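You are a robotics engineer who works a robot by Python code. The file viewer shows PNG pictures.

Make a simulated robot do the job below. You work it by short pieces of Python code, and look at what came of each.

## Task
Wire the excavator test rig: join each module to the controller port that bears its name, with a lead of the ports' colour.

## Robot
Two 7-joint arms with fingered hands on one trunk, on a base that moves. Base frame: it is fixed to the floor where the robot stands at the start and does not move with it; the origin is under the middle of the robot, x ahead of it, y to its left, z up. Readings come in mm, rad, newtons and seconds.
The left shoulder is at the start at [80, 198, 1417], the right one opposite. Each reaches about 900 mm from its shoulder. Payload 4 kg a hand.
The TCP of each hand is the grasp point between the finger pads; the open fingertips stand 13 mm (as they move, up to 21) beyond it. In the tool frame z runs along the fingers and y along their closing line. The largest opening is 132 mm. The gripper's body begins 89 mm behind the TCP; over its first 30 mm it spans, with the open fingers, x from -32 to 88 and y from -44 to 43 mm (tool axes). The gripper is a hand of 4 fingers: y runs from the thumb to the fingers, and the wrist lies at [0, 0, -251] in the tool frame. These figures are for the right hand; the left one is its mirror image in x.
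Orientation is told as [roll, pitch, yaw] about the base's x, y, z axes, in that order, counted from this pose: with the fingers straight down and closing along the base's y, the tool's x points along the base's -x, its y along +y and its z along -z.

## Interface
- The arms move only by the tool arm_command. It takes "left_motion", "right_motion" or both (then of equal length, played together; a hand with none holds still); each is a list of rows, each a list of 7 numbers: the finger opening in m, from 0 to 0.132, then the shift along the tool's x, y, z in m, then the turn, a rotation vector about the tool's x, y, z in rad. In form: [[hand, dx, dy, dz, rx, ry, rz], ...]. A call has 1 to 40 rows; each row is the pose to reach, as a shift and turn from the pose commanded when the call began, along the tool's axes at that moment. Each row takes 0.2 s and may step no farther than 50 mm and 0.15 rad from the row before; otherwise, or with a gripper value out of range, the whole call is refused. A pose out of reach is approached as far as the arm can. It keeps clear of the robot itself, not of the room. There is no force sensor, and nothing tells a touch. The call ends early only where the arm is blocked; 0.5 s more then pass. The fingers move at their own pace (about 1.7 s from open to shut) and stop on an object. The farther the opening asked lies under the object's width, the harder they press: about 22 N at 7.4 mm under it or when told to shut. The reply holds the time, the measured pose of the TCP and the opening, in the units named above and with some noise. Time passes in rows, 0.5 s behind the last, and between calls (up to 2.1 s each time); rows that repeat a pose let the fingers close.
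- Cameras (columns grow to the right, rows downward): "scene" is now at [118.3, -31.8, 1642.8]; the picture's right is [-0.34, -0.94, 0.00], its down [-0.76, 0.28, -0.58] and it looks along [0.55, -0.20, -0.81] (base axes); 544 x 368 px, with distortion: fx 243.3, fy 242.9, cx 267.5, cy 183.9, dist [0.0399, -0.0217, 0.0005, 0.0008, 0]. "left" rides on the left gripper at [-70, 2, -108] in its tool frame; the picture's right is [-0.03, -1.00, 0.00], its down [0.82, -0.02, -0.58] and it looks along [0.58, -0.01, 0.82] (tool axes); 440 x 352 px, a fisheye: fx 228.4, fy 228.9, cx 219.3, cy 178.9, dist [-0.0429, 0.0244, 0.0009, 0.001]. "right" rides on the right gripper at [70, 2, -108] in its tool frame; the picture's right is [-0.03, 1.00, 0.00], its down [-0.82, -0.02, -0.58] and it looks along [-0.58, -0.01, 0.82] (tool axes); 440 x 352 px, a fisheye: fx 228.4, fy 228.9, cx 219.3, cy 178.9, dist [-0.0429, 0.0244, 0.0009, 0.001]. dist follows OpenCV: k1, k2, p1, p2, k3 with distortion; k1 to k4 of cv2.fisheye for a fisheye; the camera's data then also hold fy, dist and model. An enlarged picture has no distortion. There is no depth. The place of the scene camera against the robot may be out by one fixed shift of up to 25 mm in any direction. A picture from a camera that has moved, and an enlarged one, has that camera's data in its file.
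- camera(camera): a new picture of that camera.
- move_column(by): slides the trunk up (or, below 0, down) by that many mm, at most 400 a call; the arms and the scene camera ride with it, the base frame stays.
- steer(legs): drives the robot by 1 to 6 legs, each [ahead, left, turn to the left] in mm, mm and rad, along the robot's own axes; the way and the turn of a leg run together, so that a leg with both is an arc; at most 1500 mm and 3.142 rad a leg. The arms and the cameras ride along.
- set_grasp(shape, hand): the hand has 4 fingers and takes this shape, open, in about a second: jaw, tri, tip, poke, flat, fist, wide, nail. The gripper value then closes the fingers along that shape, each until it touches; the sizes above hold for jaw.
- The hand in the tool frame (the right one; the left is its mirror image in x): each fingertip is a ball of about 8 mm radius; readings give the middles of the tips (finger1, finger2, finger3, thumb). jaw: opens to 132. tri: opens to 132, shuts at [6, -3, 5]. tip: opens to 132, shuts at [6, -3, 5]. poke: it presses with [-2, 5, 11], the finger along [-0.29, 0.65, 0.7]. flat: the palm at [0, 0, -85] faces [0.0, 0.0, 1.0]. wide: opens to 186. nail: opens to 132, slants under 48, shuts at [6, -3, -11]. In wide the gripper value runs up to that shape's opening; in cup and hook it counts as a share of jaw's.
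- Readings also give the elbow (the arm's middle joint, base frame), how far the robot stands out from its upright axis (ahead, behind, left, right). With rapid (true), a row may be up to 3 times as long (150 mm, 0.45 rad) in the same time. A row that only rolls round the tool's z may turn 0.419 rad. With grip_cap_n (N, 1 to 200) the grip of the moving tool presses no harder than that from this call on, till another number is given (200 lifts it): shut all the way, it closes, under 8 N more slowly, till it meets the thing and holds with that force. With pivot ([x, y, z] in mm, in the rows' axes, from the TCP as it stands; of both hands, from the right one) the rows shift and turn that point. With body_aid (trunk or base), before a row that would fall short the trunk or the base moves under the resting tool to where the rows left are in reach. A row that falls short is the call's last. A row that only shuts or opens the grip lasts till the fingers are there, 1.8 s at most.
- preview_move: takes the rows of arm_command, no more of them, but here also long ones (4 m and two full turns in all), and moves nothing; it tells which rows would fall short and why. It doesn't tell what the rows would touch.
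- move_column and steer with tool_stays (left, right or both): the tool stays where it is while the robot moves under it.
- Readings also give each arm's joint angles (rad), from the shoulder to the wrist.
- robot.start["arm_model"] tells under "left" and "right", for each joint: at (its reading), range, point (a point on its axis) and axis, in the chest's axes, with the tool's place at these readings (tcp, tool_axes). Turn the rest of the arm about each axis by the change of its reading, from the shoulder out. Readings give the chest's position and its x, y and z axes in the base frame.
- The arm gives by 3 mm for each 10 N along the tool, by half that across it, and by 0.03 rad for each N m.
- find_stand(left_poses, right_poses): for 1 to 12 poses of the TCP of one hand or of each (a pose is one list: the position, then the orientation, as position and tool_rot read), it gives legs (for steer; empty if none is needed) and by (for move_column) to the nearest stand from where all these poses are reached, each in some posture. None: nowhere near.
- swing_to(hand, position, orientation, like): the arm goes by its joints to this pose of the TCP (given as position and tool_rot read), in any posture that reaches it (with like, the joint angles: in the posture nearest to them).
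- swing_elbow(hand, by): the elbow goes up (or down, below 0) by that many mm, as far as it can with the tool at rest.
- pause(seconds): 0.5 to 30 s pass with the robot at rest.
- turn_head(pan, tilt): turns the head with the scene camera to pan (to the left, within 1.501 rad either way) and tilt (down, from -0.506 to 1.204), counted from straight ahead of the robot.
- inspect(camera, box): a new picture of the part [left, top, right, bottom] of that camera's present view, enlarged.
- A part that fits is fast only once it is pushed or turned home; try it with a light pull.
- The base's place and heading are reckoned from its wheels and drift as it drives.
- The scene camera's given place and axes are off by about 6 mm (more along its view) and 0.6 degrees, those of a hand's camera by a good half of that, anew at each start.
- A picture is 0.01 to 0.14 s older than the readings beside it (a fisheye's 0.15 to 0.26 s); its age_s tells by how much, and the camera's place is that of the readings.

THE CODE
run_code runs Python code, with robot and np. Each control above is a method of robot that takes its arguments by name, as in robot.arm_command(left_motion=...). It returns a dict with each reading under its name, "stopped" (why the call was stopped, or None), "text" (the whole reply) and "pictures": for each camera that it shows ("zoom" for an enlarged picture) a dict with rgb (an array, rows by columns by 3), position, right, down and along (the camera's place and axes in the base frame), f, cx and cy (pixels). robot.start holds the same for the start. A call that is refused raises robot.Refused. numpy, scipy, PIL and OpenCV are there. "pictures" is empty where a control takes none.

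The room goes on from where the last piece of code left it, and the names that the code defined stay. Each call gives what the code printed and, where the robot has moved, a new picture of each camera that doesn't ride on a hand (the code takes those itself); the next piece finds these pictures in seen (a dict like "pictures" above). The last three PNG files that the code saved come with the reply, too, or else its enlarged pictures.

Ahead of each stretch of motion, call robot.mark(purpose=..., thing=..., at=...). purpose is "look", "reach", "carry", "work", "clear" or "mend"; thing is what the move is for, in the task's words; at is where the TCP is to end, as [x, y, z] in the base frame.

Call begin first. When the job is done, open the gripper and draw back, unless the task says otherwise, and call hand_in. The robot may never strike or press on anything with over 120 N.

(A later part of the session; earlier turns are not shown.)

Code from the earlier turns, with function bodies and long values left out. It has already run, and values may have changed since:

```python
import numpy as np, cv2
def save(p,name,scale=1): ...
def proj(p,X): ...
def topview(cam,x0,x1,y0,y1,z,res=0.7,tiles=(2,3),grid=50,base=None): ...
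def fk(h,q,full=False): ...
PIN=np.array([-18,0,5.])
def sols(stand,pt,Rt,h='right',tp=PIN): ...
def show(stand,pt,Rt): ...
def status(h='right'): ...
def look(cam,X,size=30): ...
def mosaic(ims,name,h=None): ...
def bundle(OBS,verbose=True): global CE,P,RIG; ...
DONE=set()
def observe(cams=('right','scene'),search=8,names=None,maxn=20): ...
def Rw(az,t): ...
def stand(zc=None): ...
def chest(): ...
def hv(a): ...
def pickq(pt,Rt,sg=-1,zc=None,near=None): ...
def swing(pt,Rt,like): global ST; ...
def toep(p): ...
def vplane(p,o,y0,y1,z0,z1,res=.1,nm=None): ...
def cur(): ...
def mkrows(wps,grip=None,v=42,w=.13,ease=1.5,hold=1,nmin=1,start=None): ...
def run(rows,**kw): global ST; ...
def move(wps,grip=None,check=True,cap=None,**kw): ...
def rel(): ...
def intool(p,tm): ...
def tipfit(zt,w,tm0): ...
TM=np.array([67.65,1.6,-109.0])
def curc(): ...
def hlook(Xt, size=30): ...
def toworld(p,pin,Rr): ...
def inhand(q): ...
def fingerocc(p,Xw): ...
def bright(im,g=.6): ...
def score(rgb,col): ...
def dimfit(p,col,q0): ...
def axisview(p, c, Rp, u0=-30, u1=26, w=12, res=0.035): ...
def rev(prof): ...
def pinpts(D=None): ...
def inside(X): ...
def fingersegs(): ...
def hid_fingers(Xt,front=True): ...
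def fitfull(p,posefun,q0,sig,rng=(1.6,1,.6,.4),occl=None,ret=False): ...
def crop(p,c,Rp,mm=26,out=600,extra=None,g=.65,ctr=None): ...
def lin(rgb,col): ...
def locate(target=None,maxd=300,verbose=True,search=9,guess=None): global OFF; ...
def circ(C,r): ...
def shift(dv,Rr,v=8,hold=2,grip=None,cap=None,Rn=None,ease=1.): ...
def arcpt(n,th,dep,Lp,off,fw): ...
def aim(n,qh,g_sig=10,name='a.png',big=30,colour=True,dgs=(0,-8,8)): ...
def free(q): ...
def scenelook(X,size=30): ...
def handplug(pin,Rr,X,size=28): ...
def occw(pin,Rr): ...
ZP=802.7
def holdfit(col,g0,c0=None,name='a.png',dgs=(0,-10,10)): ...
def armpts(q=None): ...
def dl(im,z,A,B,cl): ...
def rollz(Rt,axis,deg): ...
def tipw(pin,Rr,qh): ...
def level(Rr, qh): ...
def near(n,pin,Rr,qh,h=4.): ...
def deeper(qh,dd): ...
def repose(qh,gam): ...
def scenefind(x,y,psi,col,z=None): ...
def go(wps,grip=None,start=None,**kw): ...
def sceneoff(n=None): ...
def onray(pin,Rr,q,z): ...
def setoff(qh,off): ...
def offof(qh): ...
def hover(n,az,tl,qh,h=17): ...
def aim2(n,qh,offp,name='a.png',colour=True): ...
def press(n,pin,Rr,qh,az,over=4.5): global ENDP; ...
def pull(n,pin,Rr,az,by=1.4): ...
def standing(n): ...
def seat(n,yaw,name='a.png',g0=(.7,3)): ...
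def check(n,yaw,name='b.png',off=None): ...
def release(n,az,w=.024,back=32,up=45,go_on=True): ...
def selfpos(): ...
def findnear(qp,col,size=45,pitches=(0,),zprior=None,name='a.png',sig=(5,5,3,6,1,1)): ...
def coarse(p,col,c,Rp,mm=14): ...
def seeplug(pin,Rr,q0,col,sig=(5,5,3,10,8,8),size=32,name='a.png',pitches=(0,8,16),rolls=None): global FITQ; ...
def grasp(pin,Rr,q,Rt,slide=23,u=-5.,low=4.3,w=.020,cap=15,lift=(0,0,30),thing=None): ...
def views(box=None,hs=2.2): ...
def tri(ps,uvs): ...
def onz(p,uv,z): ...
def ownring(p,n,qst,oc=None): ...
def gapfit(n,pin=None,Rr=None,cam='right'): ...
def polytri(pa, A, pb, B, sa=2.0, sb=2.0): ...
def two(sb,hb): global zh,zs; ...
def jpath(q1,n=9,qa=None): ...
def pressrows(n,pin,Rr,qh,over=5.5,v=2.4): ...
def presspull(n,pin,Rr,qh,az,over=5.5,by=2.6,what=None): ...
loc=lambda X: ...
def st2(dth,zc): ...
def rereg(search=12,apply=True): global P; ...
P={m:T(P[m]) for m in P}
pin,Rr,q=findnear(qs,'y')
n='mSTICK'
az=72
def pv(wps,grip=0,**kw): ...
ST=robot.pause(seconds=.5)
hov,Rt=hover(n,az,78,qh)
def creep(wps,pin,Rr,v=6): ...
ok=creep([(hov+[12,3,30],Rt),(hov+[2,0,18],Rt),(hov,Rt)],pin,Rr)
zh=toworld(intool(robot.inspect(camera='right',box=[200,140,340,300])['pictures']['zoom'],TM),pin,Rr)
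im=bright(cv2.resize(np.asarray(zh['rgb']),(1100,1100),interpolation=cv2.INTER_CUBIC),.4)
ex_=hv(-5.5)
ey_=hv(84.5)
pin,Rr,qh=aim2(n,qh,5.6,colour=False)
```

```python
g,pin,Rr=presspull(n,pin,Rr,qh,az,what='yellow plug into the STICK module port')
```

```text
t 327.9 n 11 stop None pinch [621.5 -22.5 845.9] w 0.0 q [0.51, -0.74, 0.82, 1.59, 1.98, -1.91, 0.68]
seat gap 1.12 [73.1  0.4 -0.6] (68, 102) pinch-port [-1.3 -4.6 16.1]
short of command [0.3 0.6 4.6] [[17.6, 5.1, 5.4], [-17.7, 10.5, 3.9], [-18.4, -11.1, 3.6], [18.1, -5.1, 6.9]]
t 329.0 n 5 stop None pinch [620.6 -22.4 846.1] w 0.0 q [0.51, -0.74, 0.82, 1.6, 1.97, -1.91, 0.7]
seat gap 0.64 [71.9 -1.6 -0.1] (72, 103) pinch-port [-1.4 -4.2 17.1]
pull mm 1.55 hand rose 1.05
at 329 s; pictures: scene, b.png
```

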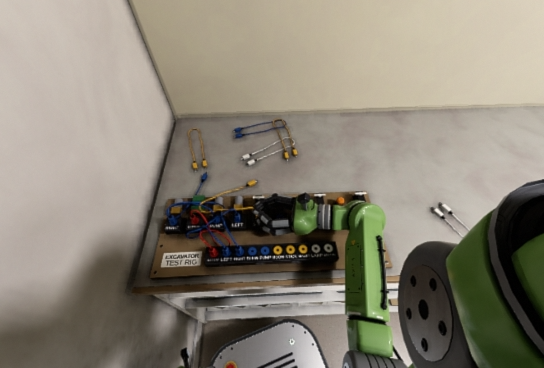

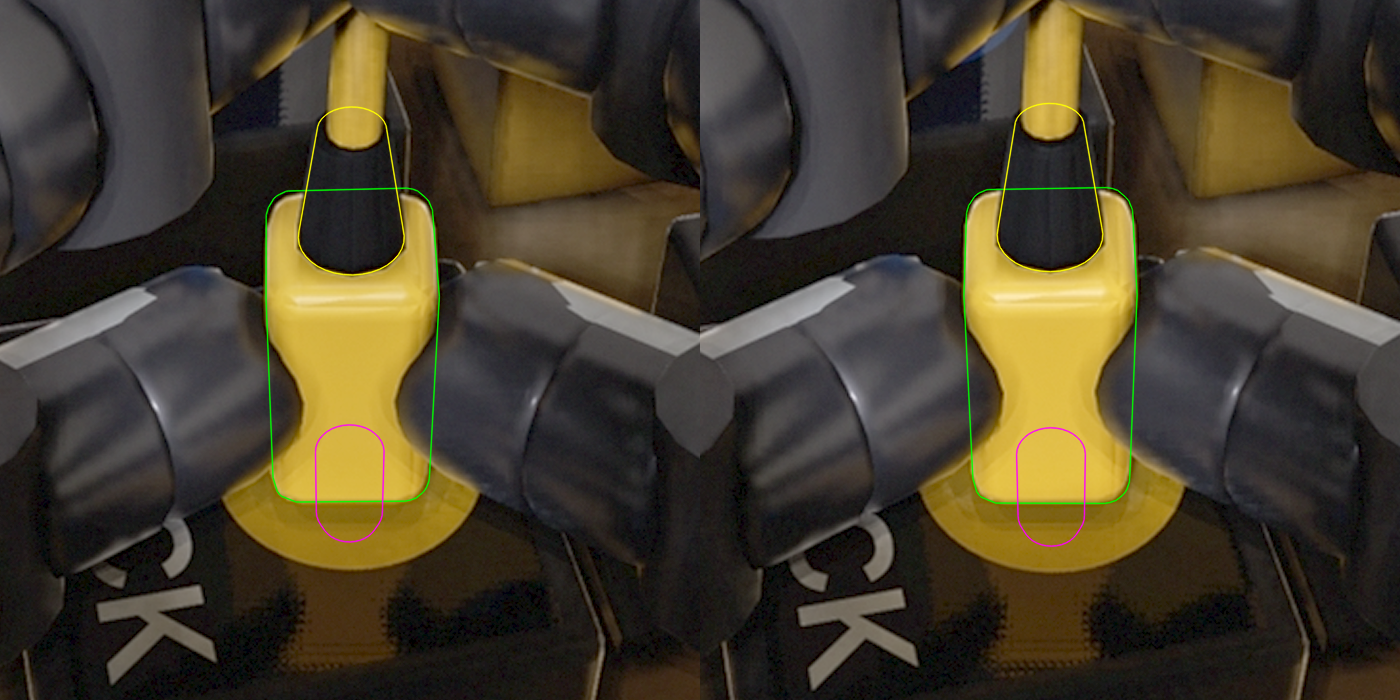

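```python
def letgo(n,back=40,up=40,w=.021):
    DONE.add(n);p,Rc_=cur();zt=Rc_[:,2];e=p-zt*back+[0,0,up]
    robot.mark(purpose='clear',thing='plug in the port '+n[1:],at=(e-Rc_@PIN).tolist())
    run([[w,0,0,0,0,0,0]]*2+mkrows([(p-zt*back*.6+[0,0,5],Rc_),(e,Rc_)],grip=w,v=26,hold=0,ease=1))
letgo(n)
topview('scene',560,1080,-280,240,ZP,0.5,(3,3))[0].save('t.png')
qs=scenefind(870,-172,180,'y');c,Rp=free(qs);d=Rp[:,0];Rg=Rw(qs[3]+180,5);pre=c-30*d+[0,0,30];print(show(stand(),pre,Rg),'\n',show(stand(),pre-[0,0,24],Rg))
```

```text
t 330.9 n 6 stop stopped in row 4 (right hand): the arm was blocked (arm near the robot's body); the commanded pose is now the measured one pinch [618.1 -29.3 848. ] w 22.1 q [0.53, -0.75, 0.83, 1.61, 1.99, -1.95, 0.72] stopped in row 4 (right hand): the arm was blocked (arm near the robot's body); the commanded pose is now the measured one
scene plug [ 871.2 -171.9  802.7  181.9    0.3   -0.4] (140, 153)
 0.50 [0.2, 0.8, 0.2, 0.8, 2.4, 2.2, -2.4]         0.66 [0.2, 0.8, 0.2, 0.8, 0.8, -2.2, 2.3]         
  0.45 [0.2, 0.8, 0.1, 0.8, 2.4, 2.1, -2.3]         0.60 [0.2, 0.8, 0.1, 0.8, 0.7, -2.1, 2.3]
at 331 s; pictures: scene, t.png
```

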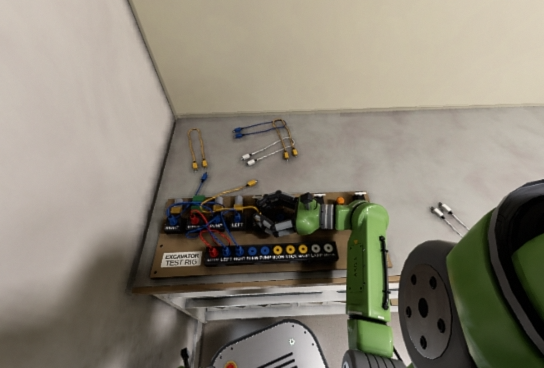

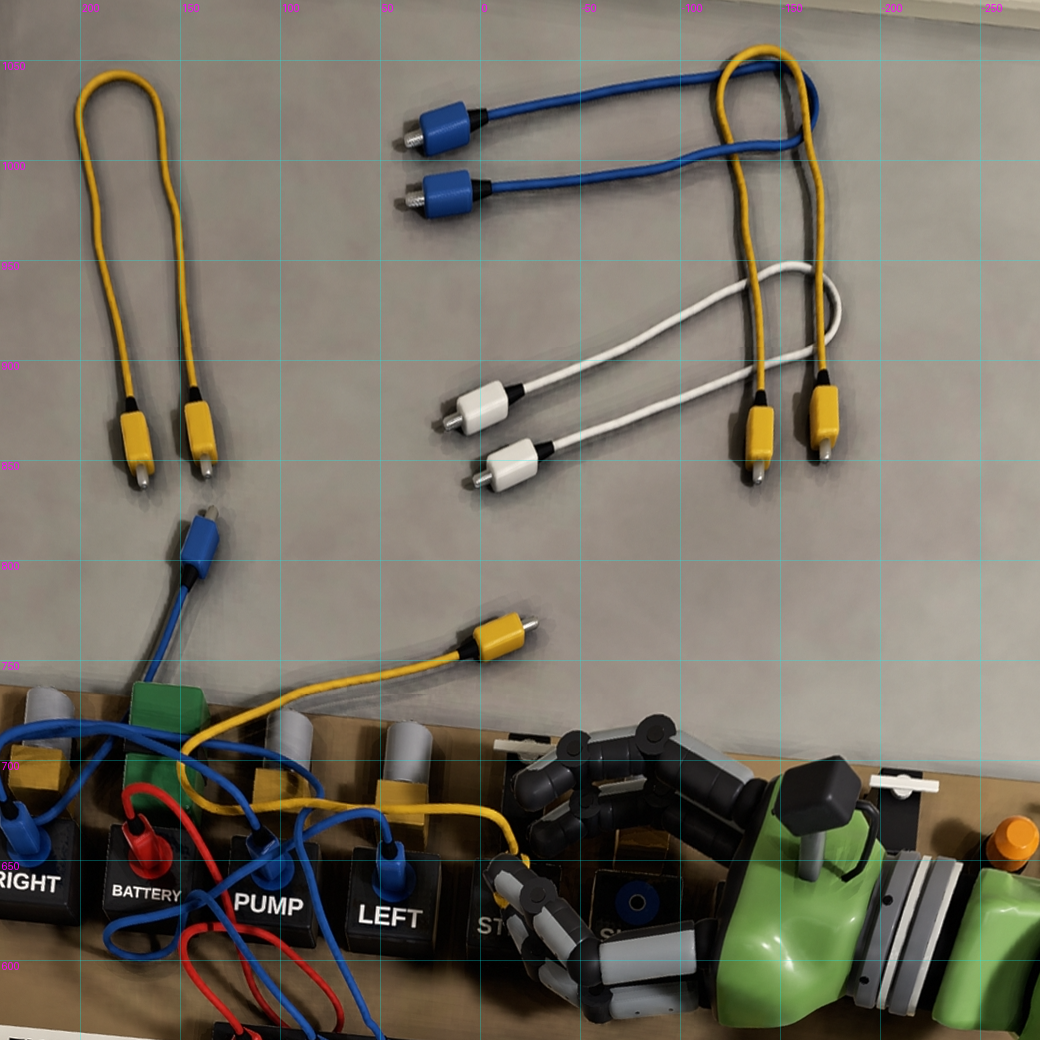

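```python
def selfgap(q):
    p_,R_,pts,_=fk('right',np.array(q),True);return pts[2].round(),pts[3].round()
print('now',selfgap(ST['right_joint angles']),'first block',selfgap([0.47,-0.74,0.91,1.66,1.96,-1.9,0.85]),'high pose',selfgap([0.55,-0.61,1.61,1.62,1.51,-1.88,1.75]))
p,Rc_=cur()
for m,q_ in sorted([t for t in sols(stand(),p,Rc_) if t[1][5]<0],key=lambda t:t[1][1]):print(round(m,2),q_.round(2),selfgap(q_))
for zc in(1210,1280,1340):
    for nm,a_z in(('mBOOM',45),('mBOOM',64),('cSLEW',64),('cPUMP',64),('cBOOM',64),('cSTICK',64),('mSLEW',45)):
        S_=[t for t in sols(stand(zc),P[nm]+[0,0,17],Rw(a_z,78)) if t[1][5]<0]
        if S_:b_=min(S_,key=lambda t:selfgap(t[1])[0][1]-100*min(t[0],.15));print(zc,nm,a_z,round(b_[0],2),b_[1].round(2),selfgap(b_[1]))
```

```text
now (array([ -21., -139., -123.]), array([  23., -165., -287.])) first block (array([ -23., -146., -124.]), array([  34., -175., -283.])) high pose (array([  -4., -147., -137.]), array([ 133., -231., -198.]))
0.04 [ 0.54 -1.12  1.5   1.07  1.96 -1.88  0.45] (array([ -52., -120.,  -74.]), array([  31., -169., -216.]))
0.1 [ 0.54 -1.05  1.37  1.18  1.97 -1.9   0.51] (array([ -47., -122.,  -83.]), array([  28., -167., -231.]))
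0.17 [ 0.54 -0.98  1.24  1.29  1.97 -1.91  0.56] (array([ -42., -126.,  -94.]), array([  26., -166., -246.]))
0.25 [ 0.54 -0.9   1.1   1.4   1.98 -1.92  0.62] (array([ -35., -130., -104.]), array([  24., -165., -261.]))
0.34 [ 0.54 -0.81  0.95  1.51  1.99 -1.94  0.68] (array([ -27., -135., -115.]), array([  24., -165., -277.]))
0.44 [ 0.54 -0.71  0.78  1.64  2.   -1.95  0.73] (array([ -17., -141., -127.]), array([  23., -165., -292.]))
0.55 [ 0.54 -0.6   0.57  1.78  2.01 -1.97  0.79] (array([  -3., -149., -139.]), array([  24., -165., -307.]))
0.62 [ 0.54 -0.44  0.29  1.95  2.02 -1.98  0.85] (array([  16., -160., -151.]), array([  25., -166., -323.]))
1210 mBOOM 45 0.58 [ 1.19 -0.57  0.37  1.95  2.2  -2.26  0.95] (array([  44., -113., -141.]), array([  45., -114., -313.]))
1210 mBOOM 64 0.11 [ 1.09 -0.29  0.3   1.79  2.64 -2.75  1.35] (array([  56., -154., -161.]), array([  74., -188., -328.]))
1210 cSLEW 64 0.26 [ 0.44 -0.9   0.34  2.16  1.83 -1.62  0.56] (array([ -41., -142., -105.]), array([ -94., -117., -266.]))
1210 cPUMP 64 0.28 [ 0.69 -0.73  0.1   2.28  2.01 -1.98  0.72] (array([  -8., -125., -125.]), array([ -62.,  -80., -282.]))
1210 cBOOM 64 0.35 [ 0.91 -0.81  0.33  2.13  2.22 -2.3   0.87] (array([   3., -101., -116.]), array([ -25.,  -65., -282.]))
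1210 cSTICK 64 0.21 [ 1.07 -0.68  0.23  2.15  2.51 -2.66  1.16] (array([  27., -104., -130.]), array([   8.,  -68., -297.]))
1210 mSLEW 45 0.04 [ 0.67 -0.39 -0.41  2.51  1.75 -1.52  0.65] (array([  27., -157., -155.]), array([ -48.,  -98., -297.]))
1280 mBOOM 45 0.63 [ 1.19 -0.46  0.18  1.83  2.12 -2.19  0.71] (array([  50., -128., -150.]), array([  46., -116., -321.]))
1280 mBOOM 64 0.0 [ 1.09  0.09 -0.45  1.96  2.46 -2.66  1.05] (array([  85., -210., -167.]), array([  73., -187., -337.]))
1280 cSLEW 64 0.32 [ 0.44 -0.83  0.3   1.93  1.86 -1.57  0.34] (array([ -35., -145., -113.]), array([ -84., -122., -276.]))
1280 cPUMP 64 0.12 [ 0.69 -0.48 -0.33  2.26  1.98 -1.92  0.5 ] (array([  18., -148., -149.]), array([ -56.,  -86., -291.]))
1280 cBOOM 64 0.43 [ 0.91 -0.72  0.23  1.94  2.12 -2.23  0.62] (array([   9., -110., -126.]), array([ -19.,  -72., -291.]))
1280 cSTICK 64 0.31 [ 1.07 -0.56  0.03  2.02  2.34 -2.55  0.86] (array([  36., -119., -142.]), array([  11.,  -73., -306.]))
1280 mSLEW 45 0.41 [ 0.67 -0.74  0.3   1.89  1.81 -1.45  0.37] (array([ -11., -127., -124.]), array([ -41., -103., -291.]))
1340 mBOOM 45 0.68 [ 1.19 -0.46  0.26  1.55  2.05 -2.12  0.47] (array([  50., -128., -150.]), array([  51., -130., -322.]))
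1340 mBOOM 64 0.33 [ 1.09 -0.13  0.05  1.48  2.28 -2.53  0.74] (array([  68., -178., -166.]), array([  78., -198., -336.]))
1340 cSLEW 64 0.48 [ 0.44 -0.67  0.12  1.8   1.89 -1.54  0.17] (array([ -17., -153., -131.]), array([ -69., -129., -293.]))
1340 cPUMP 64 0.44 [ 0.69 -0.71  0.24  1.72  1.95 -1.86  0.27] (array([  -7., -127., -127.]), array([ -40.,  -99., -293.]))
1340 cBOOM 64 0.18 [ 0.91 -0.41 -0.27  1.98  2.06 -2.17  0.44] (array([  37., -144., -154.]), array([ -11.,  -83., -307.]))
1340 cSTICK 64 0.43 [ 1.07 -0.61  0.23  1.68  2.18 -2.43  0.57] (array([  32., -113., -138.]), array([  19.,  -88., -307.]))
1340 mSLEW 45 0.5 [ 0.67 -0.55  0.04  1.81  1.85 -1.42  0.2 ] (array([   9., -143., -143.]), array([ -30., -112., -307.]))
at 331 s; pictures: none, as the robot has not moved
```

```python
def opts(s,pt,R_):
    out=''
    for sg in(1,-1):
        S_=[t for t in sols(s,pt,R_) if t[1][5]*sg>0]
        if S_:b_=S_[0];g=selfgap(b_[1]);out+=('%.2f %s y%d,%d'%(b_[0],np.round(b_[1],1).tolist(),g[0][1],g[1][1])).ljust(64)
        else:out+='-'.ljust(64)
    return out
for zc in(1210,1300):
  for nm,azs in(('mBOOM',(-15,-25,-35,-45)),('mBUCKET',(-35,-45,-55))):
    for a_z in azs:
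      for tl in(76,):print(zc,nm,a_z,tl,opts(stand(zc),P[nm]+[0,0,17],Rw(a_z,tl)))
print(opts(stand(),np.array([886,139,809.]),Rw(5,14)));print(opts(stand(1180),np.array([886,139,809.]),Rw(5,14)))
```

```text
1210 mBOOM -15 76 0.16 [-0.5, -1.0, 0.3, 2.3, 1.5, 1.2, -0.5] y-270,-312          0.07 [-0.5, -1.0, 0.3, 2.3, -1.0, -1.2, -2.9] y-270,-312        
1210 mBOOM -25 76 0.32 [-0.7, -0.8, 0.3, 2.2, 1.3, 1.6, -0.6] y-277,-317          0.22 [-0.7, -0.8, 0.3, 2.2, -0.8, -1.6, -2.8] y-277,-317        
1210 mBOOM -35 76 0.37 [-0.7, -0.8, 0.4, 2.1, 1.2, 1.9, -0.8] y-277,-293          0.36 [-0.7, -0.8, 0.4, 2.1, -0.7, -1.9, -2.6] y-277,-293        
1210 mBOOM -45 76 0.49 [-0.7, -0.7, 0.5, 1.9, 1.0, 2.2, -0.9] y-265,-263          0.49 [-0.7, -0.7, 0.5, 1.9, -0.6, -2.2, -2.5] y-265,-263        
1210 mBUCKET -35 76 0.14 [0.0, -1.0, 0.3, 2.2, 1.6, 1.0, -0.5] y-196,-195           -                                                               
1210 mBUCKET -45 76 0.32 [-0.2, -0.8, 0.3, 2.2, 1.4, 1.5, -0.6] y-223,-235          0.15 [-0.2, -1.0, 0.5, 2.1, -0.9, -1.5, -2.8] y-226,-235        
1210 mBUCKET -55 76 0.37 [-0.3, -0.8, 0.4, 2.1, 1.3, 1.8, -0.7] y-230,-237          0.26 [-0.3, -0.8, 0.4, 2.1, -0.8, -1.8, -2.7] y-230,-237        
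1300 mBOOM -15 76 0.23 [-0.5, -0.9, 0.3, 1.9, 1.4, 1.2, -0.1] y-267,-302          0.23 [-0.5, -0.9, 0.3, 1.9, -1.1, -1.2, -2.7] y-267,-302        
1300 mBOOM -25 76 0.46 [-0.7, -0.7, 0.1, 2.0, 1.3, 1.6, -0.3] y-266,-309          0.44 [-0.7, -0.7, 0.1, 2.0, -0.9, -1.6, -2.6] y-266,-309        
1300 mBOOM -35 76 0.51 [-0.7, -0.6, 0.2, 1.9, 1.2, 1.9, -0.5] y-265,-288          0.51 [-0.7, -0.6, 0.2, 1.9, -0.7, -1.9, -2.4] y-265,-288        
1300 mBOOM -45 76 0.64 [-0.7, -0.5, 0.2, 1.8, 1.1, 2.1, -0.6] y-251,-260          0.64 [-0.7, -0.5, 0.2, 1.8, -0.6, -2.1, -2.3] y-251,-260        
1300 mBUCKET -35 76 0.21 [0.0, -0.9, 0.4, 1.9, 1.4, 0.9, -0.1] y-196,-195           0.21 [0.0, -0.9, 0.4, 1.9, -1.3, -0.9, -2.8] y-196,-195         
1300 mBUCKET -45 76 0.46 [-0.2, -0.7, 0.1, 2.0, 1.4, 1.4, -0.3] y-219,-233          0.34 [-0.2, -0.7, 0.1, 2.0, -1.0, -1.4, -2.7] y-219,-233        
1300 mBUCKET -55 76 0.51 [-0.3, -0.6, 0.2, 1.9, 1.3, 1.7, -0.4] y-225,-234          0.47 [-0.3, -0.6, 0.2, 1.9, -0.8, -1.7, -2.5] y-225,-234        
0.33 [-0.3, 1.1, -0.0, 0.5, 2.5, 1.7, -1.6] y-148,-95           0.44 [-0.3, 1.1, -0.0, 0.5, 0.4, -1.7, 2.5] y-148,-95           
0.38 [-0.3, 1.1, -0.0, 0.6, 2.5, 1.8, -1.7] y-149,-95           0.42 [-0.3, 1.1, -0.0, 0.6, 0.5, -1.8, 2.6] y-149,-95
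at 331 s; pictures: none, as the robot has not moved
```

```python
qn=np.array(ST['right_joint angles']);p,Rc_=cur()
up=np.array([740,-60,965.]);Ru=Rw(38,74);qu=pickq(up,Ru,-1,near=qn)
for mid,Rm in((pre+[0,0,50],Rg),(np.array([870,-172,925.]),Rw(0,40))):
    qm=pickq(mid,Rm,1,near=qu);print(qu.round(2),qm.round(2));jpath(qm,8,qu)
wps=[(p+[4,-4,45],Rc_),(p+[45,-10,92],Rw(62,77)),(up,Ru)];pv(wps,.02,v=36,hold=0)
```

```text
[ 0.31 -0.74  0.98  1.86  1.2  -1.29  1.2 ] [ 0.19  0.75  0.64  0.46  2.36  2.2  -2.36]
[740. -60. 965.] z [0.76, 0.59, -0.28] wrist [ 550. -209. 1053.] elbow [ 270. -181.  930.]
[ 828.  -79. 1057.] z [0.85, 0.51, 0.15] wrist [ 607. -209. 1036.] elbow [ 322. -186.  923.]
[ 902. -159. 1117.] z [0.89, 0.19, 0.41] wrist [ 665. -207. 1029.] elbow [ 376. -189.  926.]
[ 960. -262. 1112.] z [0.9, -0.22, 0.37] wrist [ 722. -204. 1033.] elbow [ 430. -191.  940.]
[ 993. -336. 1046.] z [0.84, -0.53, 0.07] wrist [ 776. -198. 1046.] elbow [ 480. -190.  964.]
[ 993. -345.  953.] z [0.69, -0.61, -0.39] wrist [ 824. -191. 1070.] elbow [ 525. -187.  998.]
[ 959. -282.  884.] z [0.43, -0.4, -0.81] wrist [ 865. -181. 1101.] elbow [ 564. -183. 1040.]
[ 901. -171.  883.] z [0.09, 0.0, -1.0] wrist [ 897. -171. 1140.] elbow [ 594. -178. 1090.]
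[ 0.31 -0.74  0.98  1.86  1.2  -1.29  1.2 ] [ 0.18 -0.03  0.96  1.32  2.52  1.89 -2.15]
[740. -60. 965.] z [0.76, 0.59, -0.28] wrist [ 550. -209. 1053.] elbow [ 270. -181.  930.]
[ 790.  -68. 1085.] z [0.82, 0.54, 0.18] wrist [ 575. -206. 1056.] elbow [ 298. -184.  927.]
[ 823. -133. 1172.] z [0.83, 0.27, 0.49] wrist [ 601. -203. 1062.] elbow [ 326. -186.  927.]
[ 849. -224. 1197.] z [0.83, -0.1, 0.55] wrist [ 626. -198. 1071.] elbow [ 354. -187.  930.]
[ 875. -297. 1154.] z [0.85, -0.4, 0.34] wrist [ 651. -193. 1083.] elbow [ 382. -187.  936.]
[ 896. -315. 1068.] z [0.86, -0.51, -0.04] wrist [ 675. -187. 1097.] elbow [ 409. -186.  944.]
[ 898. -268.  979.] z [0.81, -0.35, -0.46] wrist [ 698. -180. 1114.] elbow [ 435. -183.  955.]
[ 870. -172.  925.] z [0.64, 0.0, -0.77] wrist [ 719. -172. 1133.] elbow [ 459. -180.  969.]
8 every row is in reach
at 331 s; pictures: scene
```

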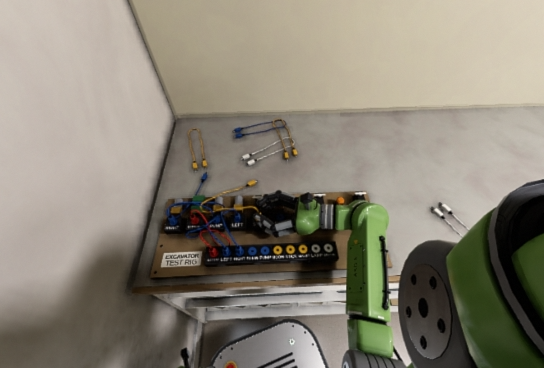

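```python
robot.mark(purpose='clear',thing='plug in the STICK module port',at=(p+[45,-10,92]-Rc_@PIN).tolist())
ST=robot.swing_elbow(hand='right',by=-28);status()
p,Rc_=cur();go([(p+[3,-3,45],Rc_),(p+[45,-10,92],Rw(62,77)),(up,Ru)],.020,v=36,hold=0)
assert not ST['stopped']
robot.mark(purpose='reach',thing='yellow lead for BOOM',at=(pre-Rg@PIN).tolist())
mid=np.array([888,-172,895.]);Rm=Rw(2,20);swing(mid,Rm,pickq(mid,Rm,1,near=np.array(ST['right_joint angles'])))
go([(pre,Rg)],.020,v=24,hold=2)
pin,Rr,q=findnear(qs,'y');print(q.round(1),pin.round(1));views(None,2)
```

```text
t 331.7 stop None right [617.1, -30.2, 866.6] [0.156, 1.357, -1.734] w 22.1 q [0.531, -0.747, 0.831, 1.606, 1.993, -1.944, 0.716]
t 332.8 n 8 stop stopped in row 4 (right hand): the arm was blocked; the commanded pose is now the measured one pinch [622.2 -29.8 881.6] w 19.9 q [0.54, -0.77, 0.89, 1.66, 2.0, -1.97, 0.82] stopped in row 4 (right hand): the arm was blocked; the commanded pose is now the measured one
Traceback (most recent call last):
  File "code181", line 4, in <module>
    assert not ST['stopped']
           ^^^^^^^^^^^^^^^^^
AssertionError
at 333 s; pictures: scene
```

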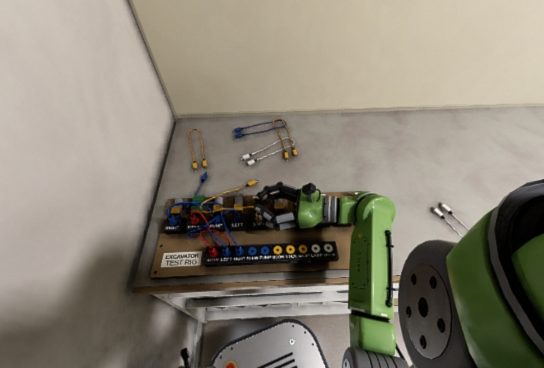

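```python
print(ST['text'][-200:]);p,Rc_=cur()
go([(p+[40,-4,2],Rc_),(p+[80,-10,20],Rw(60,77))],.020,v=18,hold=0,ease=1);print(selfgap(ST['right_joint angles']))
```

```text
: [[0.9778, 0.2096, 0.0], [-0.2096, 0.9778, 0.0001], [0.0, -0.0001, 1.0]]
head pan, tilt: [-0.351, 0.946]
stopped in row 4 (right hand): the arm was blocked; the commanded pose is now the measured one
t 334.4 n 6 stop None pinch [704.4 -39.5 902.6] w 19.9 q [0.45, -0.65, 0.91, 1.61, 1.76, -1.64, 0.86]
(array([ -13., -153., -134.]), array([  57., -187., -287.]))
at 334 s; pictures: scene
```

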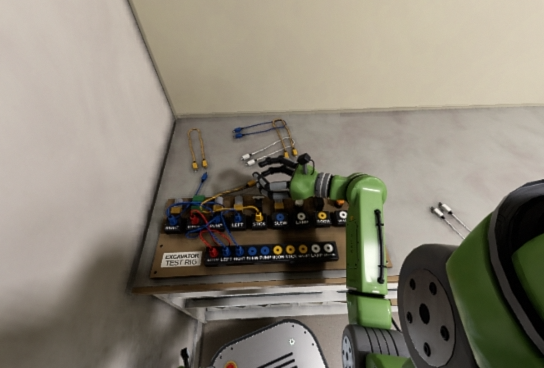

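```python
robot.mark(purpose='reach',thing='yellow lead for BOOM',at=(pre-Rg@PIN).tolist())
up=np.array([775,-70,950.]);Ru=Rw(36,74);go([(up,Ru)],.020,v=36,hold=0);assert not ST['stopped']
mid=np.array([888,-172,895.]);Rm=Rw(2,20);swing(mid,Rm,pickq(mid,Rm,1,near=np.array(ST['right_joint angles'])));assert not ST['stopped']
go([(pre,Rg)],.020,v=24,hold=2)
pin,Rr,q=findnear(qs,'y');print(q.round(1),pin.round(1));views(None,2)
```

```text
t 336.0 n 5 stop None pinch [773.2 -68.8 951.4] w 20.0 q [0.31, -0.69, 1.02, 1.71, 1.18, -1.23, 1.15]
t 340.9 stop None right [902.9, -171.4, 905.6] [-0.001, 0.347, -3.111] w 20.0 q [0.19, 0.262, 1.503, 0.021, 2.618, 1.726, -2.11]
t 342.4 n 7 stop None pinch [ 901.4 -170.7  832.4] w 20.0 q [0.19, 0.73, 0.85, 0.02, 2.57, 1.82, -2.15]
plug [ 870.6 -171.8  804.9  181.9    2.6   -0.2] (130, 150)
height over plug: by size 28.1, by reading 29.1
[ 870.1 -171.8  804.3  181.9    2.6   -0.2] [ 902.7 -170.4  833. ]
at 342 s; pictures: scene, a.png, h.png
```

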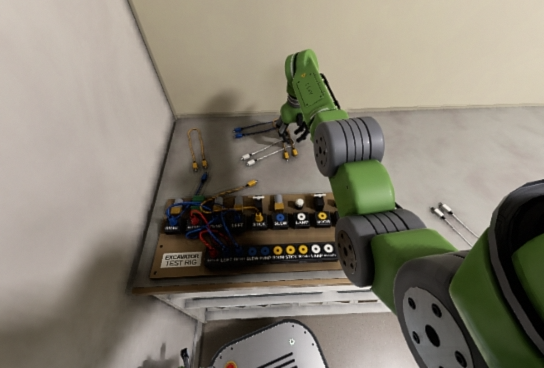

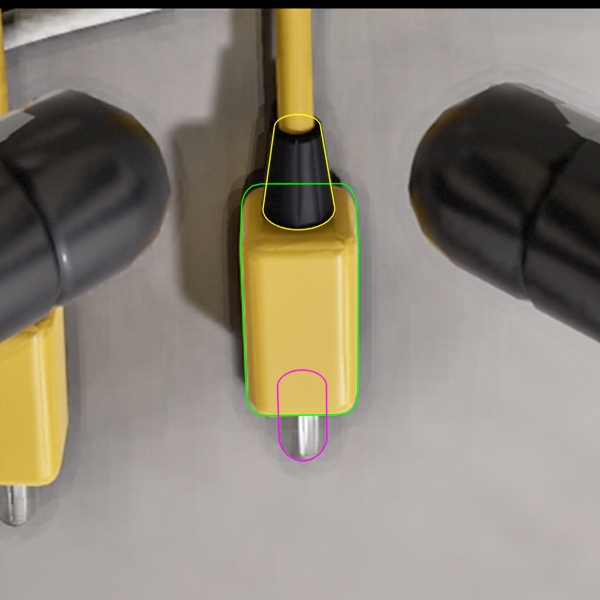

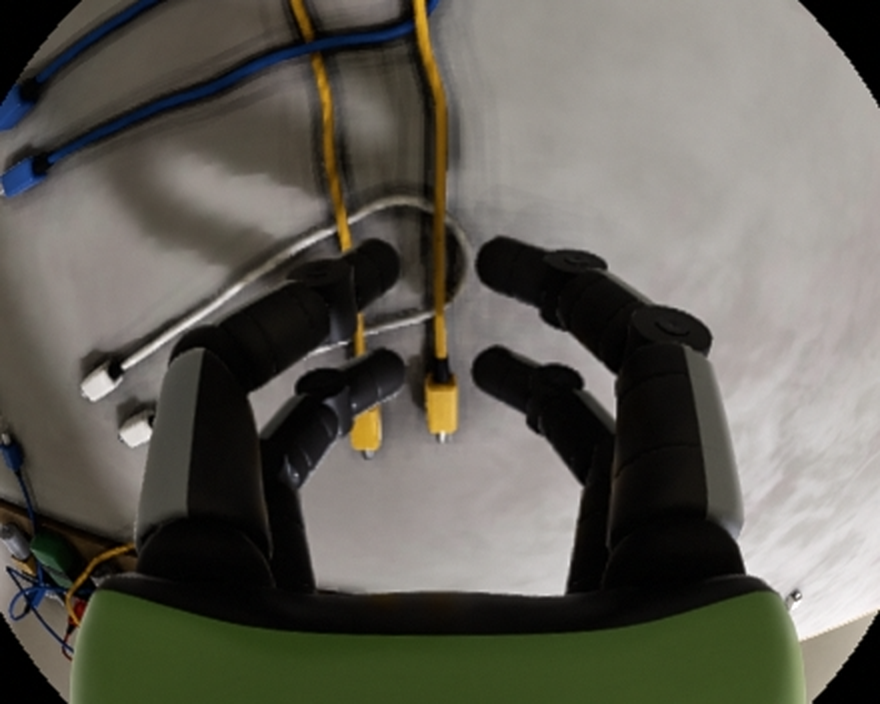

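```python
Rg=Rw(q[3]+180,8);q[4]=0;robot.mark(purpose='reach',thing='first plug of the yellow BOOM lead',at=(q[:3]+[0,0,4]-Rg@PIN).tolist())
grasp(pin,Rr,q,Rg,slide=13,lift=(0,-3,45),thing='yellow plug to the BOOM module')
qh=holdfit('y',98);views(None,1.8)
```

```text
t 345.6 n 8 stop None pinch [ 875.9 -171.7  808.8] w 0.0 q [0.19, 0.44, 1.1, 0.09, 2.59, 1.79, -2.14]
short [2.1 0.2 0.9] [[17.7, 7.0, 5.0], [-18.1, 11.2, 3.3], [-17.7, -12.2, 3.9], [17.6, -2.6, 4.7]]
t 347.2 n 7 stop None pinch [ 874.6 -175.6  854.6] w 0.0 q [0.2, 0.45, 1.2, 0.06, 2.54, 1.9, -2.2]
[[17.7, 7.0, 5.0], [-18.1, 11.2, 3.3], [-17.7, -12.2, 3.9], [17.6, -2.6, 4.7]]
inhand [-27.7  -0.5  11.2  97.1  -0.5  -0.1] (110, 123) pinch u,off [-8.8  0.5  7.3]
at 347 s; pictures: scene, a.png, h.png
```

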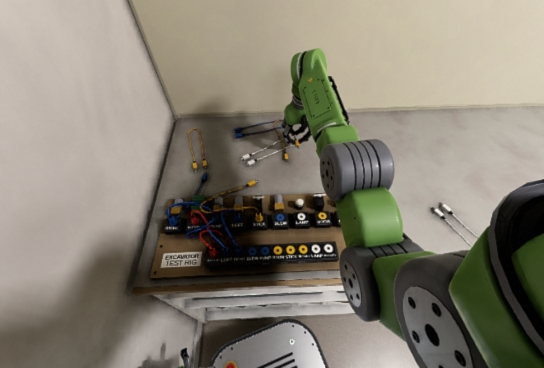

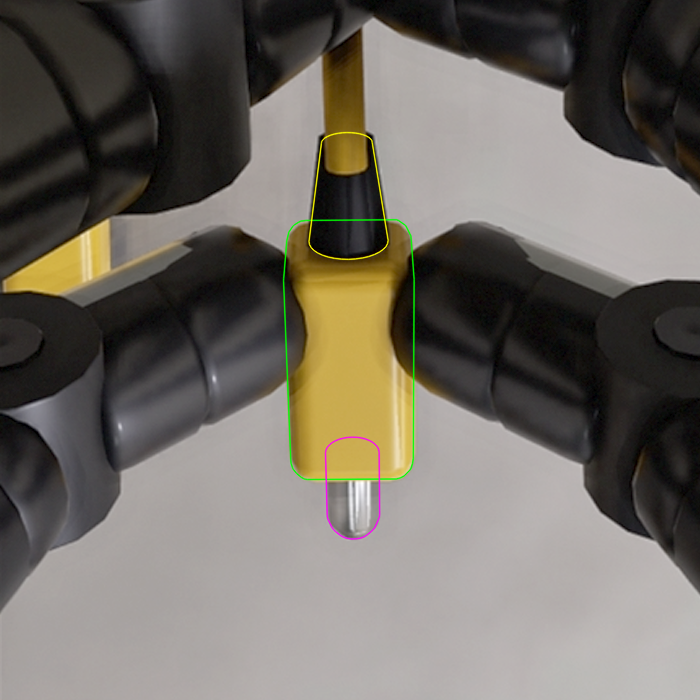

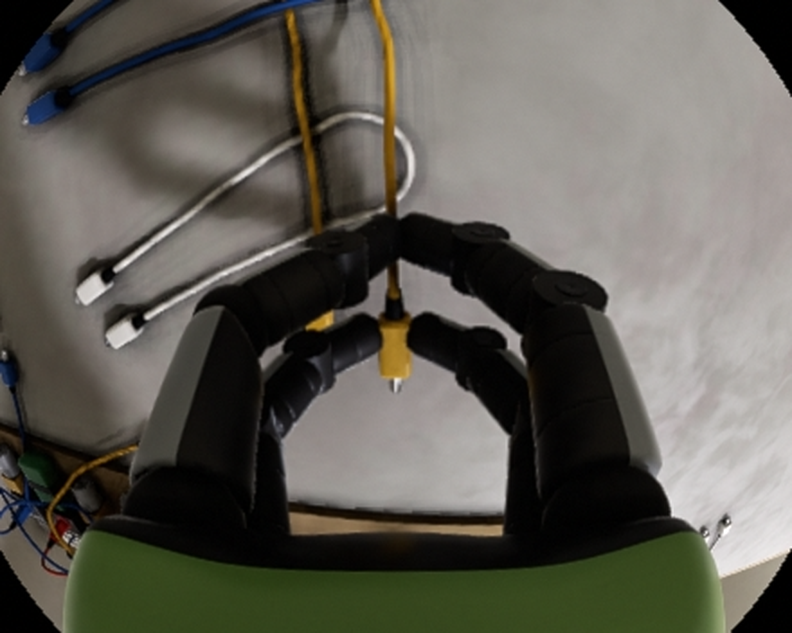

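```python
pin,Rr=curc();p1=look('scene',pin+[15,0,-3],40);p2=hlook(np.array([5,0,8.]),34)
save(np.hstack([bright(cv2.resize(np.asarray(p1['rgb']),(1088,742),interpolation=cv2.INTER_CUBIC),.6),bright(cv2.resize(np.asarray(p2['rgb']),(742,742),interpolation=cv2.INTER_CUBIC),.5)]),'a.png')
```

```text
at 347 s; pictures: a.png
```

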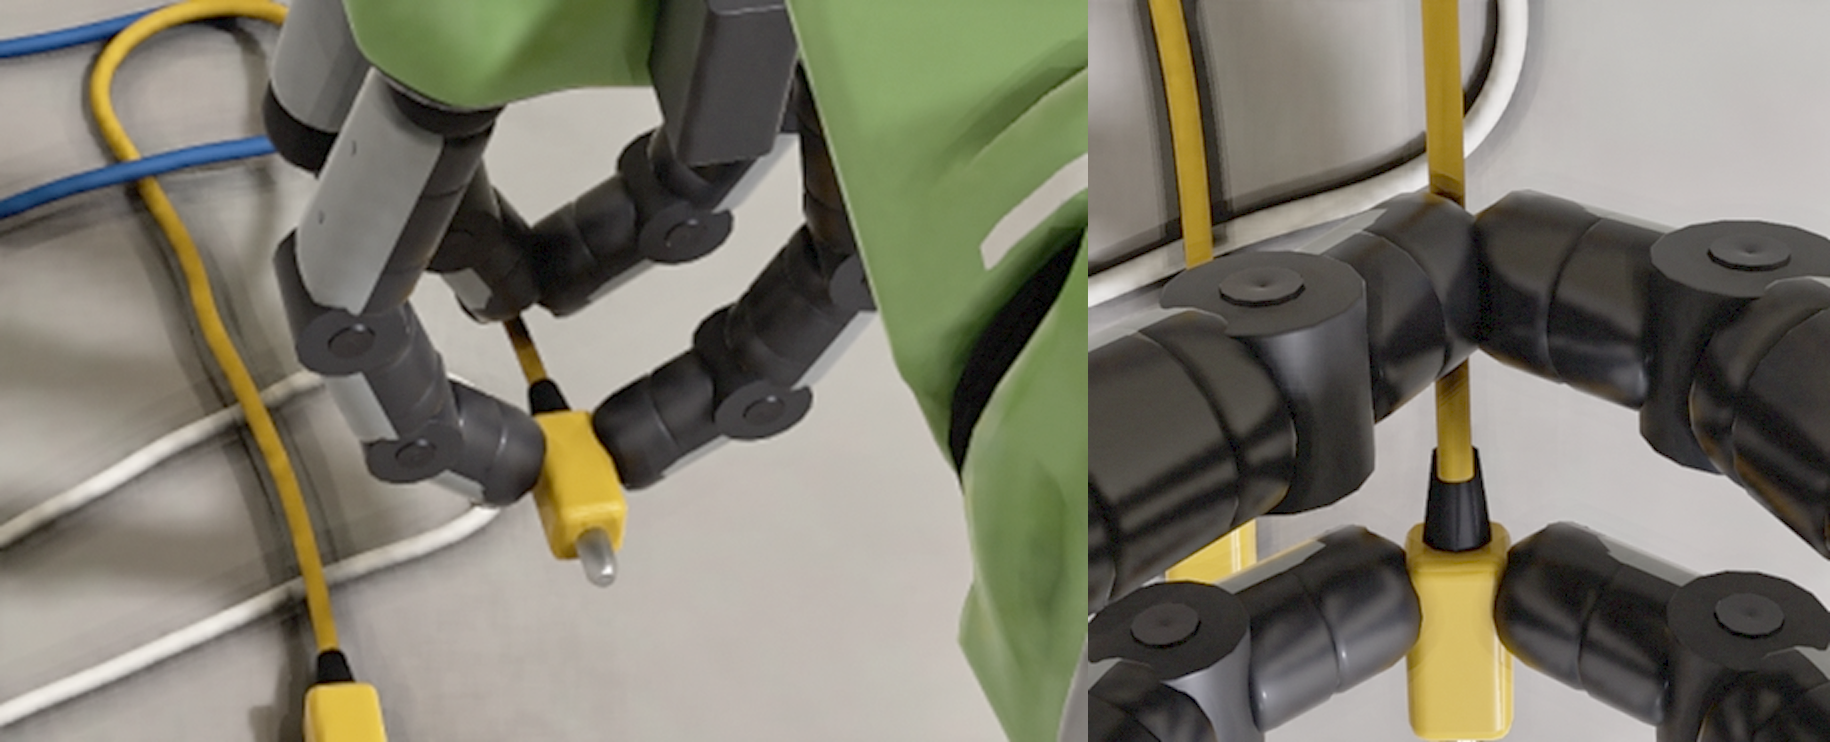

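```python
wps=[((865,-195,930),Rw(-3,22)),((835,-240,1030),Rw(-12,45)),((800,-280,1130),Rw(-22,65)),((775,-300,1185),Rw(-28,74))]
robot.mark(purpose='carry',thing='yellow plug to the BOOM module',at=(P['mBOOM']+[0,0,60]).tolist())
if pv(wps,v=26,hold=1,ease=2):go(wps,0,v=26,hold=1,ease=2);ST=robot.pause(seconds=.5);views([200,80,370,210],2.2)
```

```text
18 every row is in reach
t 351.6 n 18 stop None pinch [ 774.1 -296.8 1184.5] w 0.0 q [0.2, -0.58, 1.67, 1.55, 2.14, 1.69, -1.85]
at 353 s; pictures: scene, z.png, h.png
```

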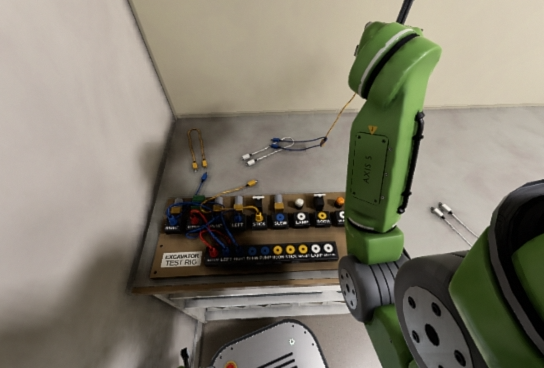

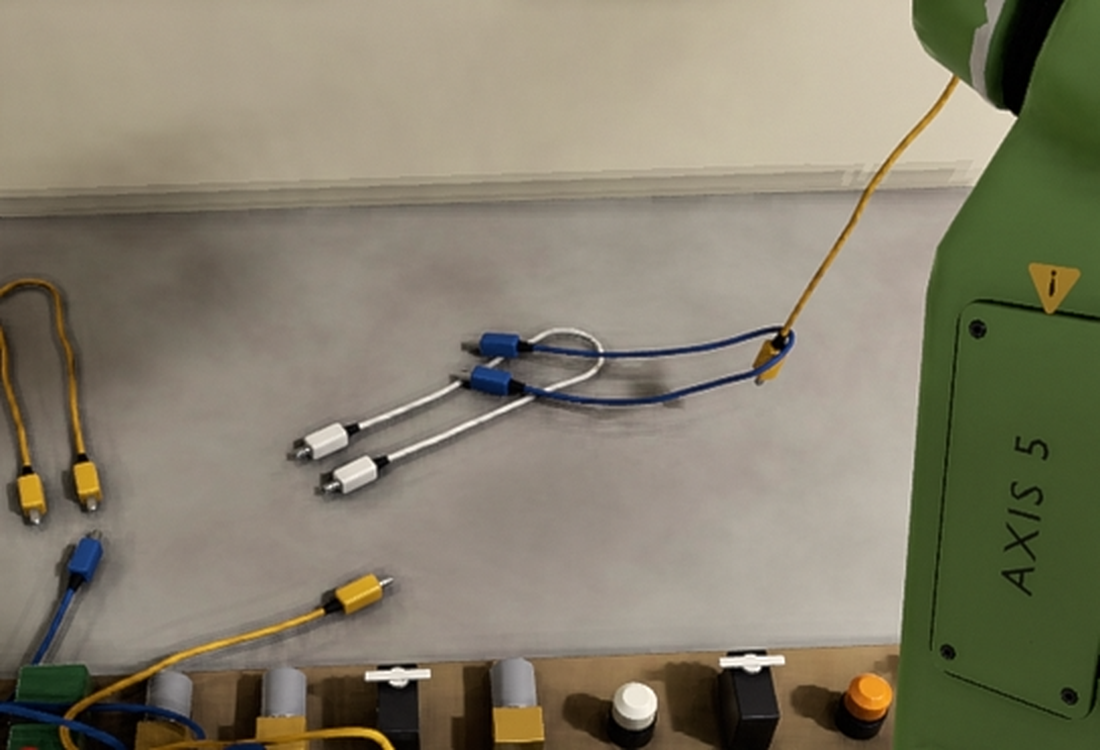

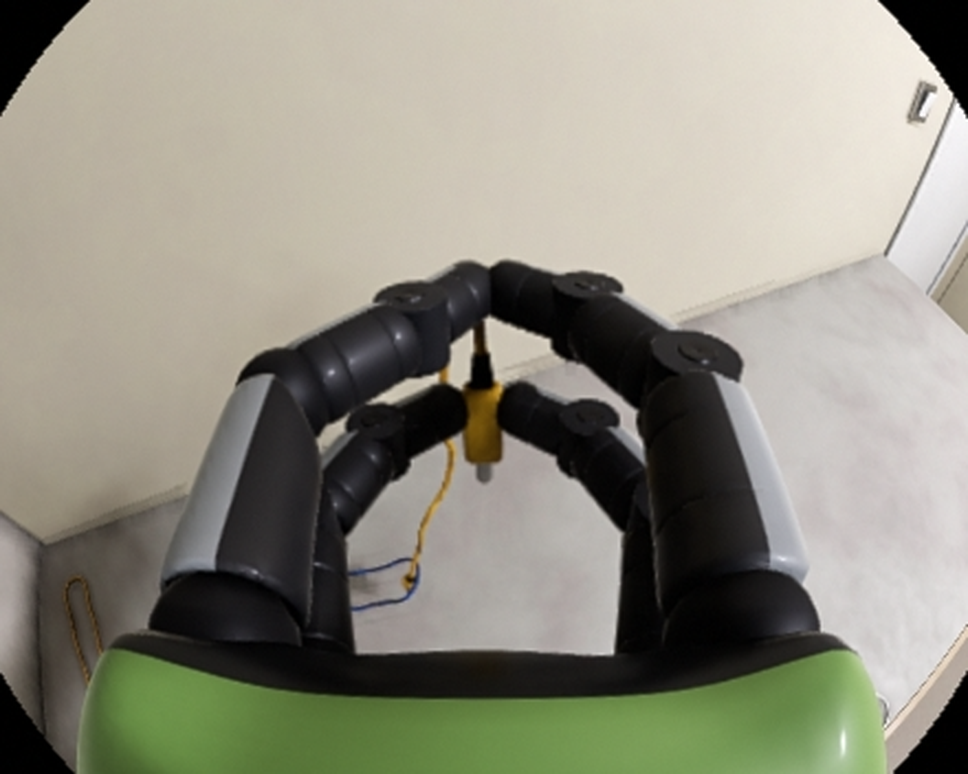

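```python
wps=[((775,-335,1222),Rw(-30,76)),((765,-420,1235),Rw(-34,76))]
robot.mark(purpose='mend',thing='draw the hooked blue lead off the white lead',at=[765,-420,1250])
if pv(wps,v=18,hold=1,ease=2):go(wps,0,v=18,hold=1,ease=2);ST=robot.pause(seconds=.5);views([220,80,400,210],2.2)
```

```text
11 every row is in reach
t 355.5 n 11 stop None pinch [ 766.6 -421.8 1233.7] w 0.0 q [0.58, -0.31, 1.67, 1.38, 2.4, 1.72, -2.01]
at 358 s; pictures: scene, z.png, h.png
```

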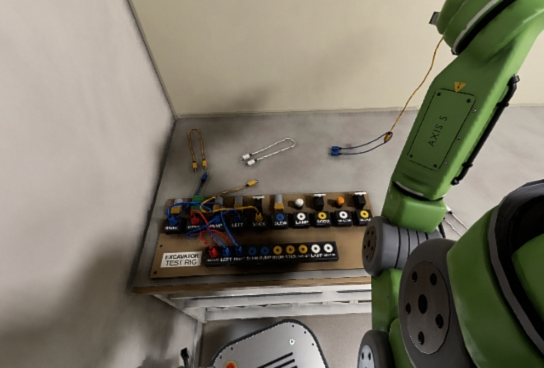

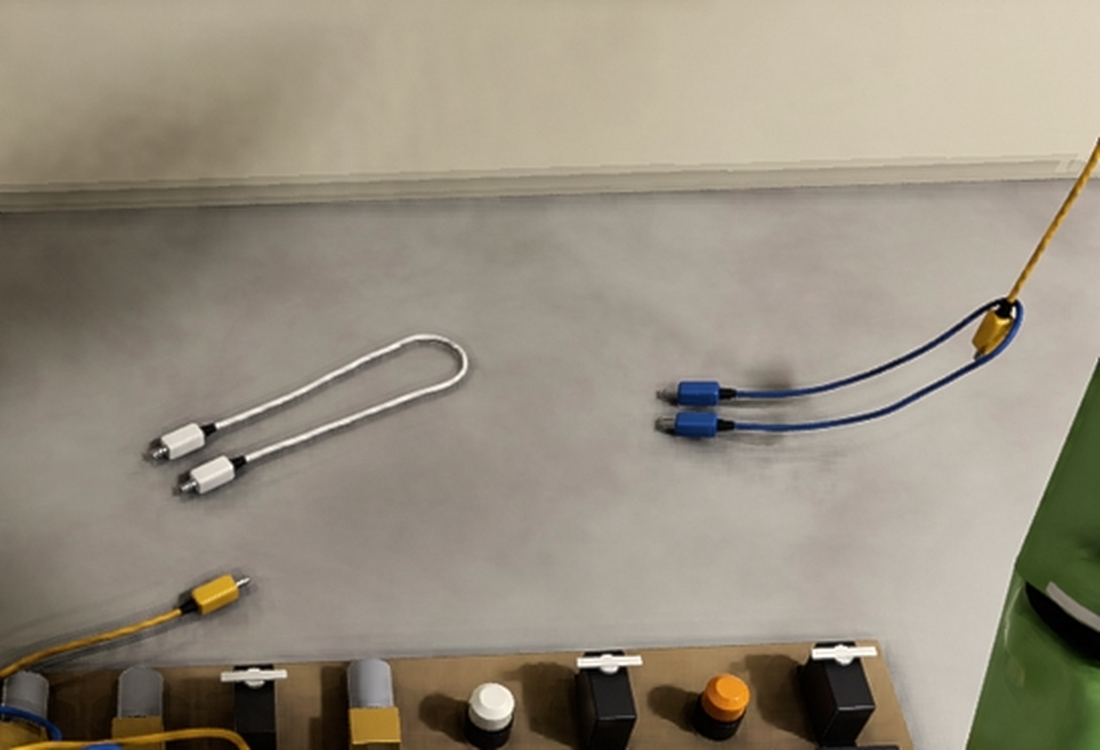

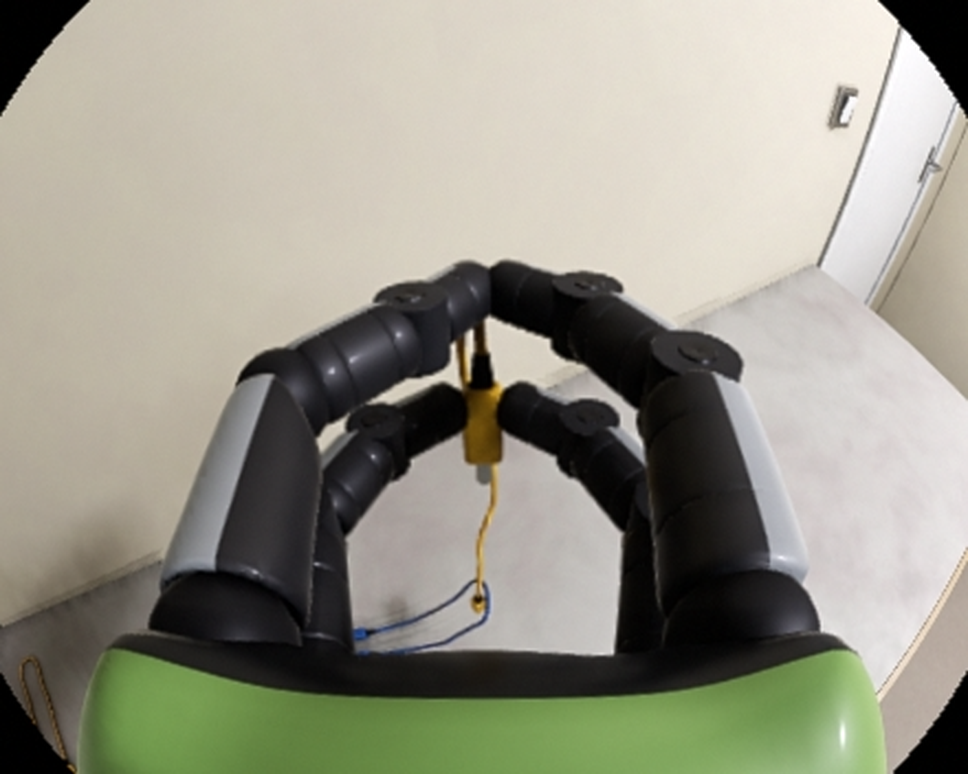

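```python
wps=[((765,-395,1200),Rw(-34,76)),((762,-350,1185),Rw(-34,76))]
robot.mark(purpose='mend',thing='let the blue loop slip off the yellow plug',at=[762,-350,1200])
go(wps,0,v=16,hold=1,ease=1.5);ST=robot.pause(seconds=.5);views([220,80,400,210],2.2)
```

```text
t 359.5 n 9 stop None pinch [ 760.5 -349.7 1186.1] w 0.0 q [0.31, -0.53, 1.57, 1.62, 2.15, 1.67, -1.86]
at 360 s; pictures: scene, z.png, h.png
```

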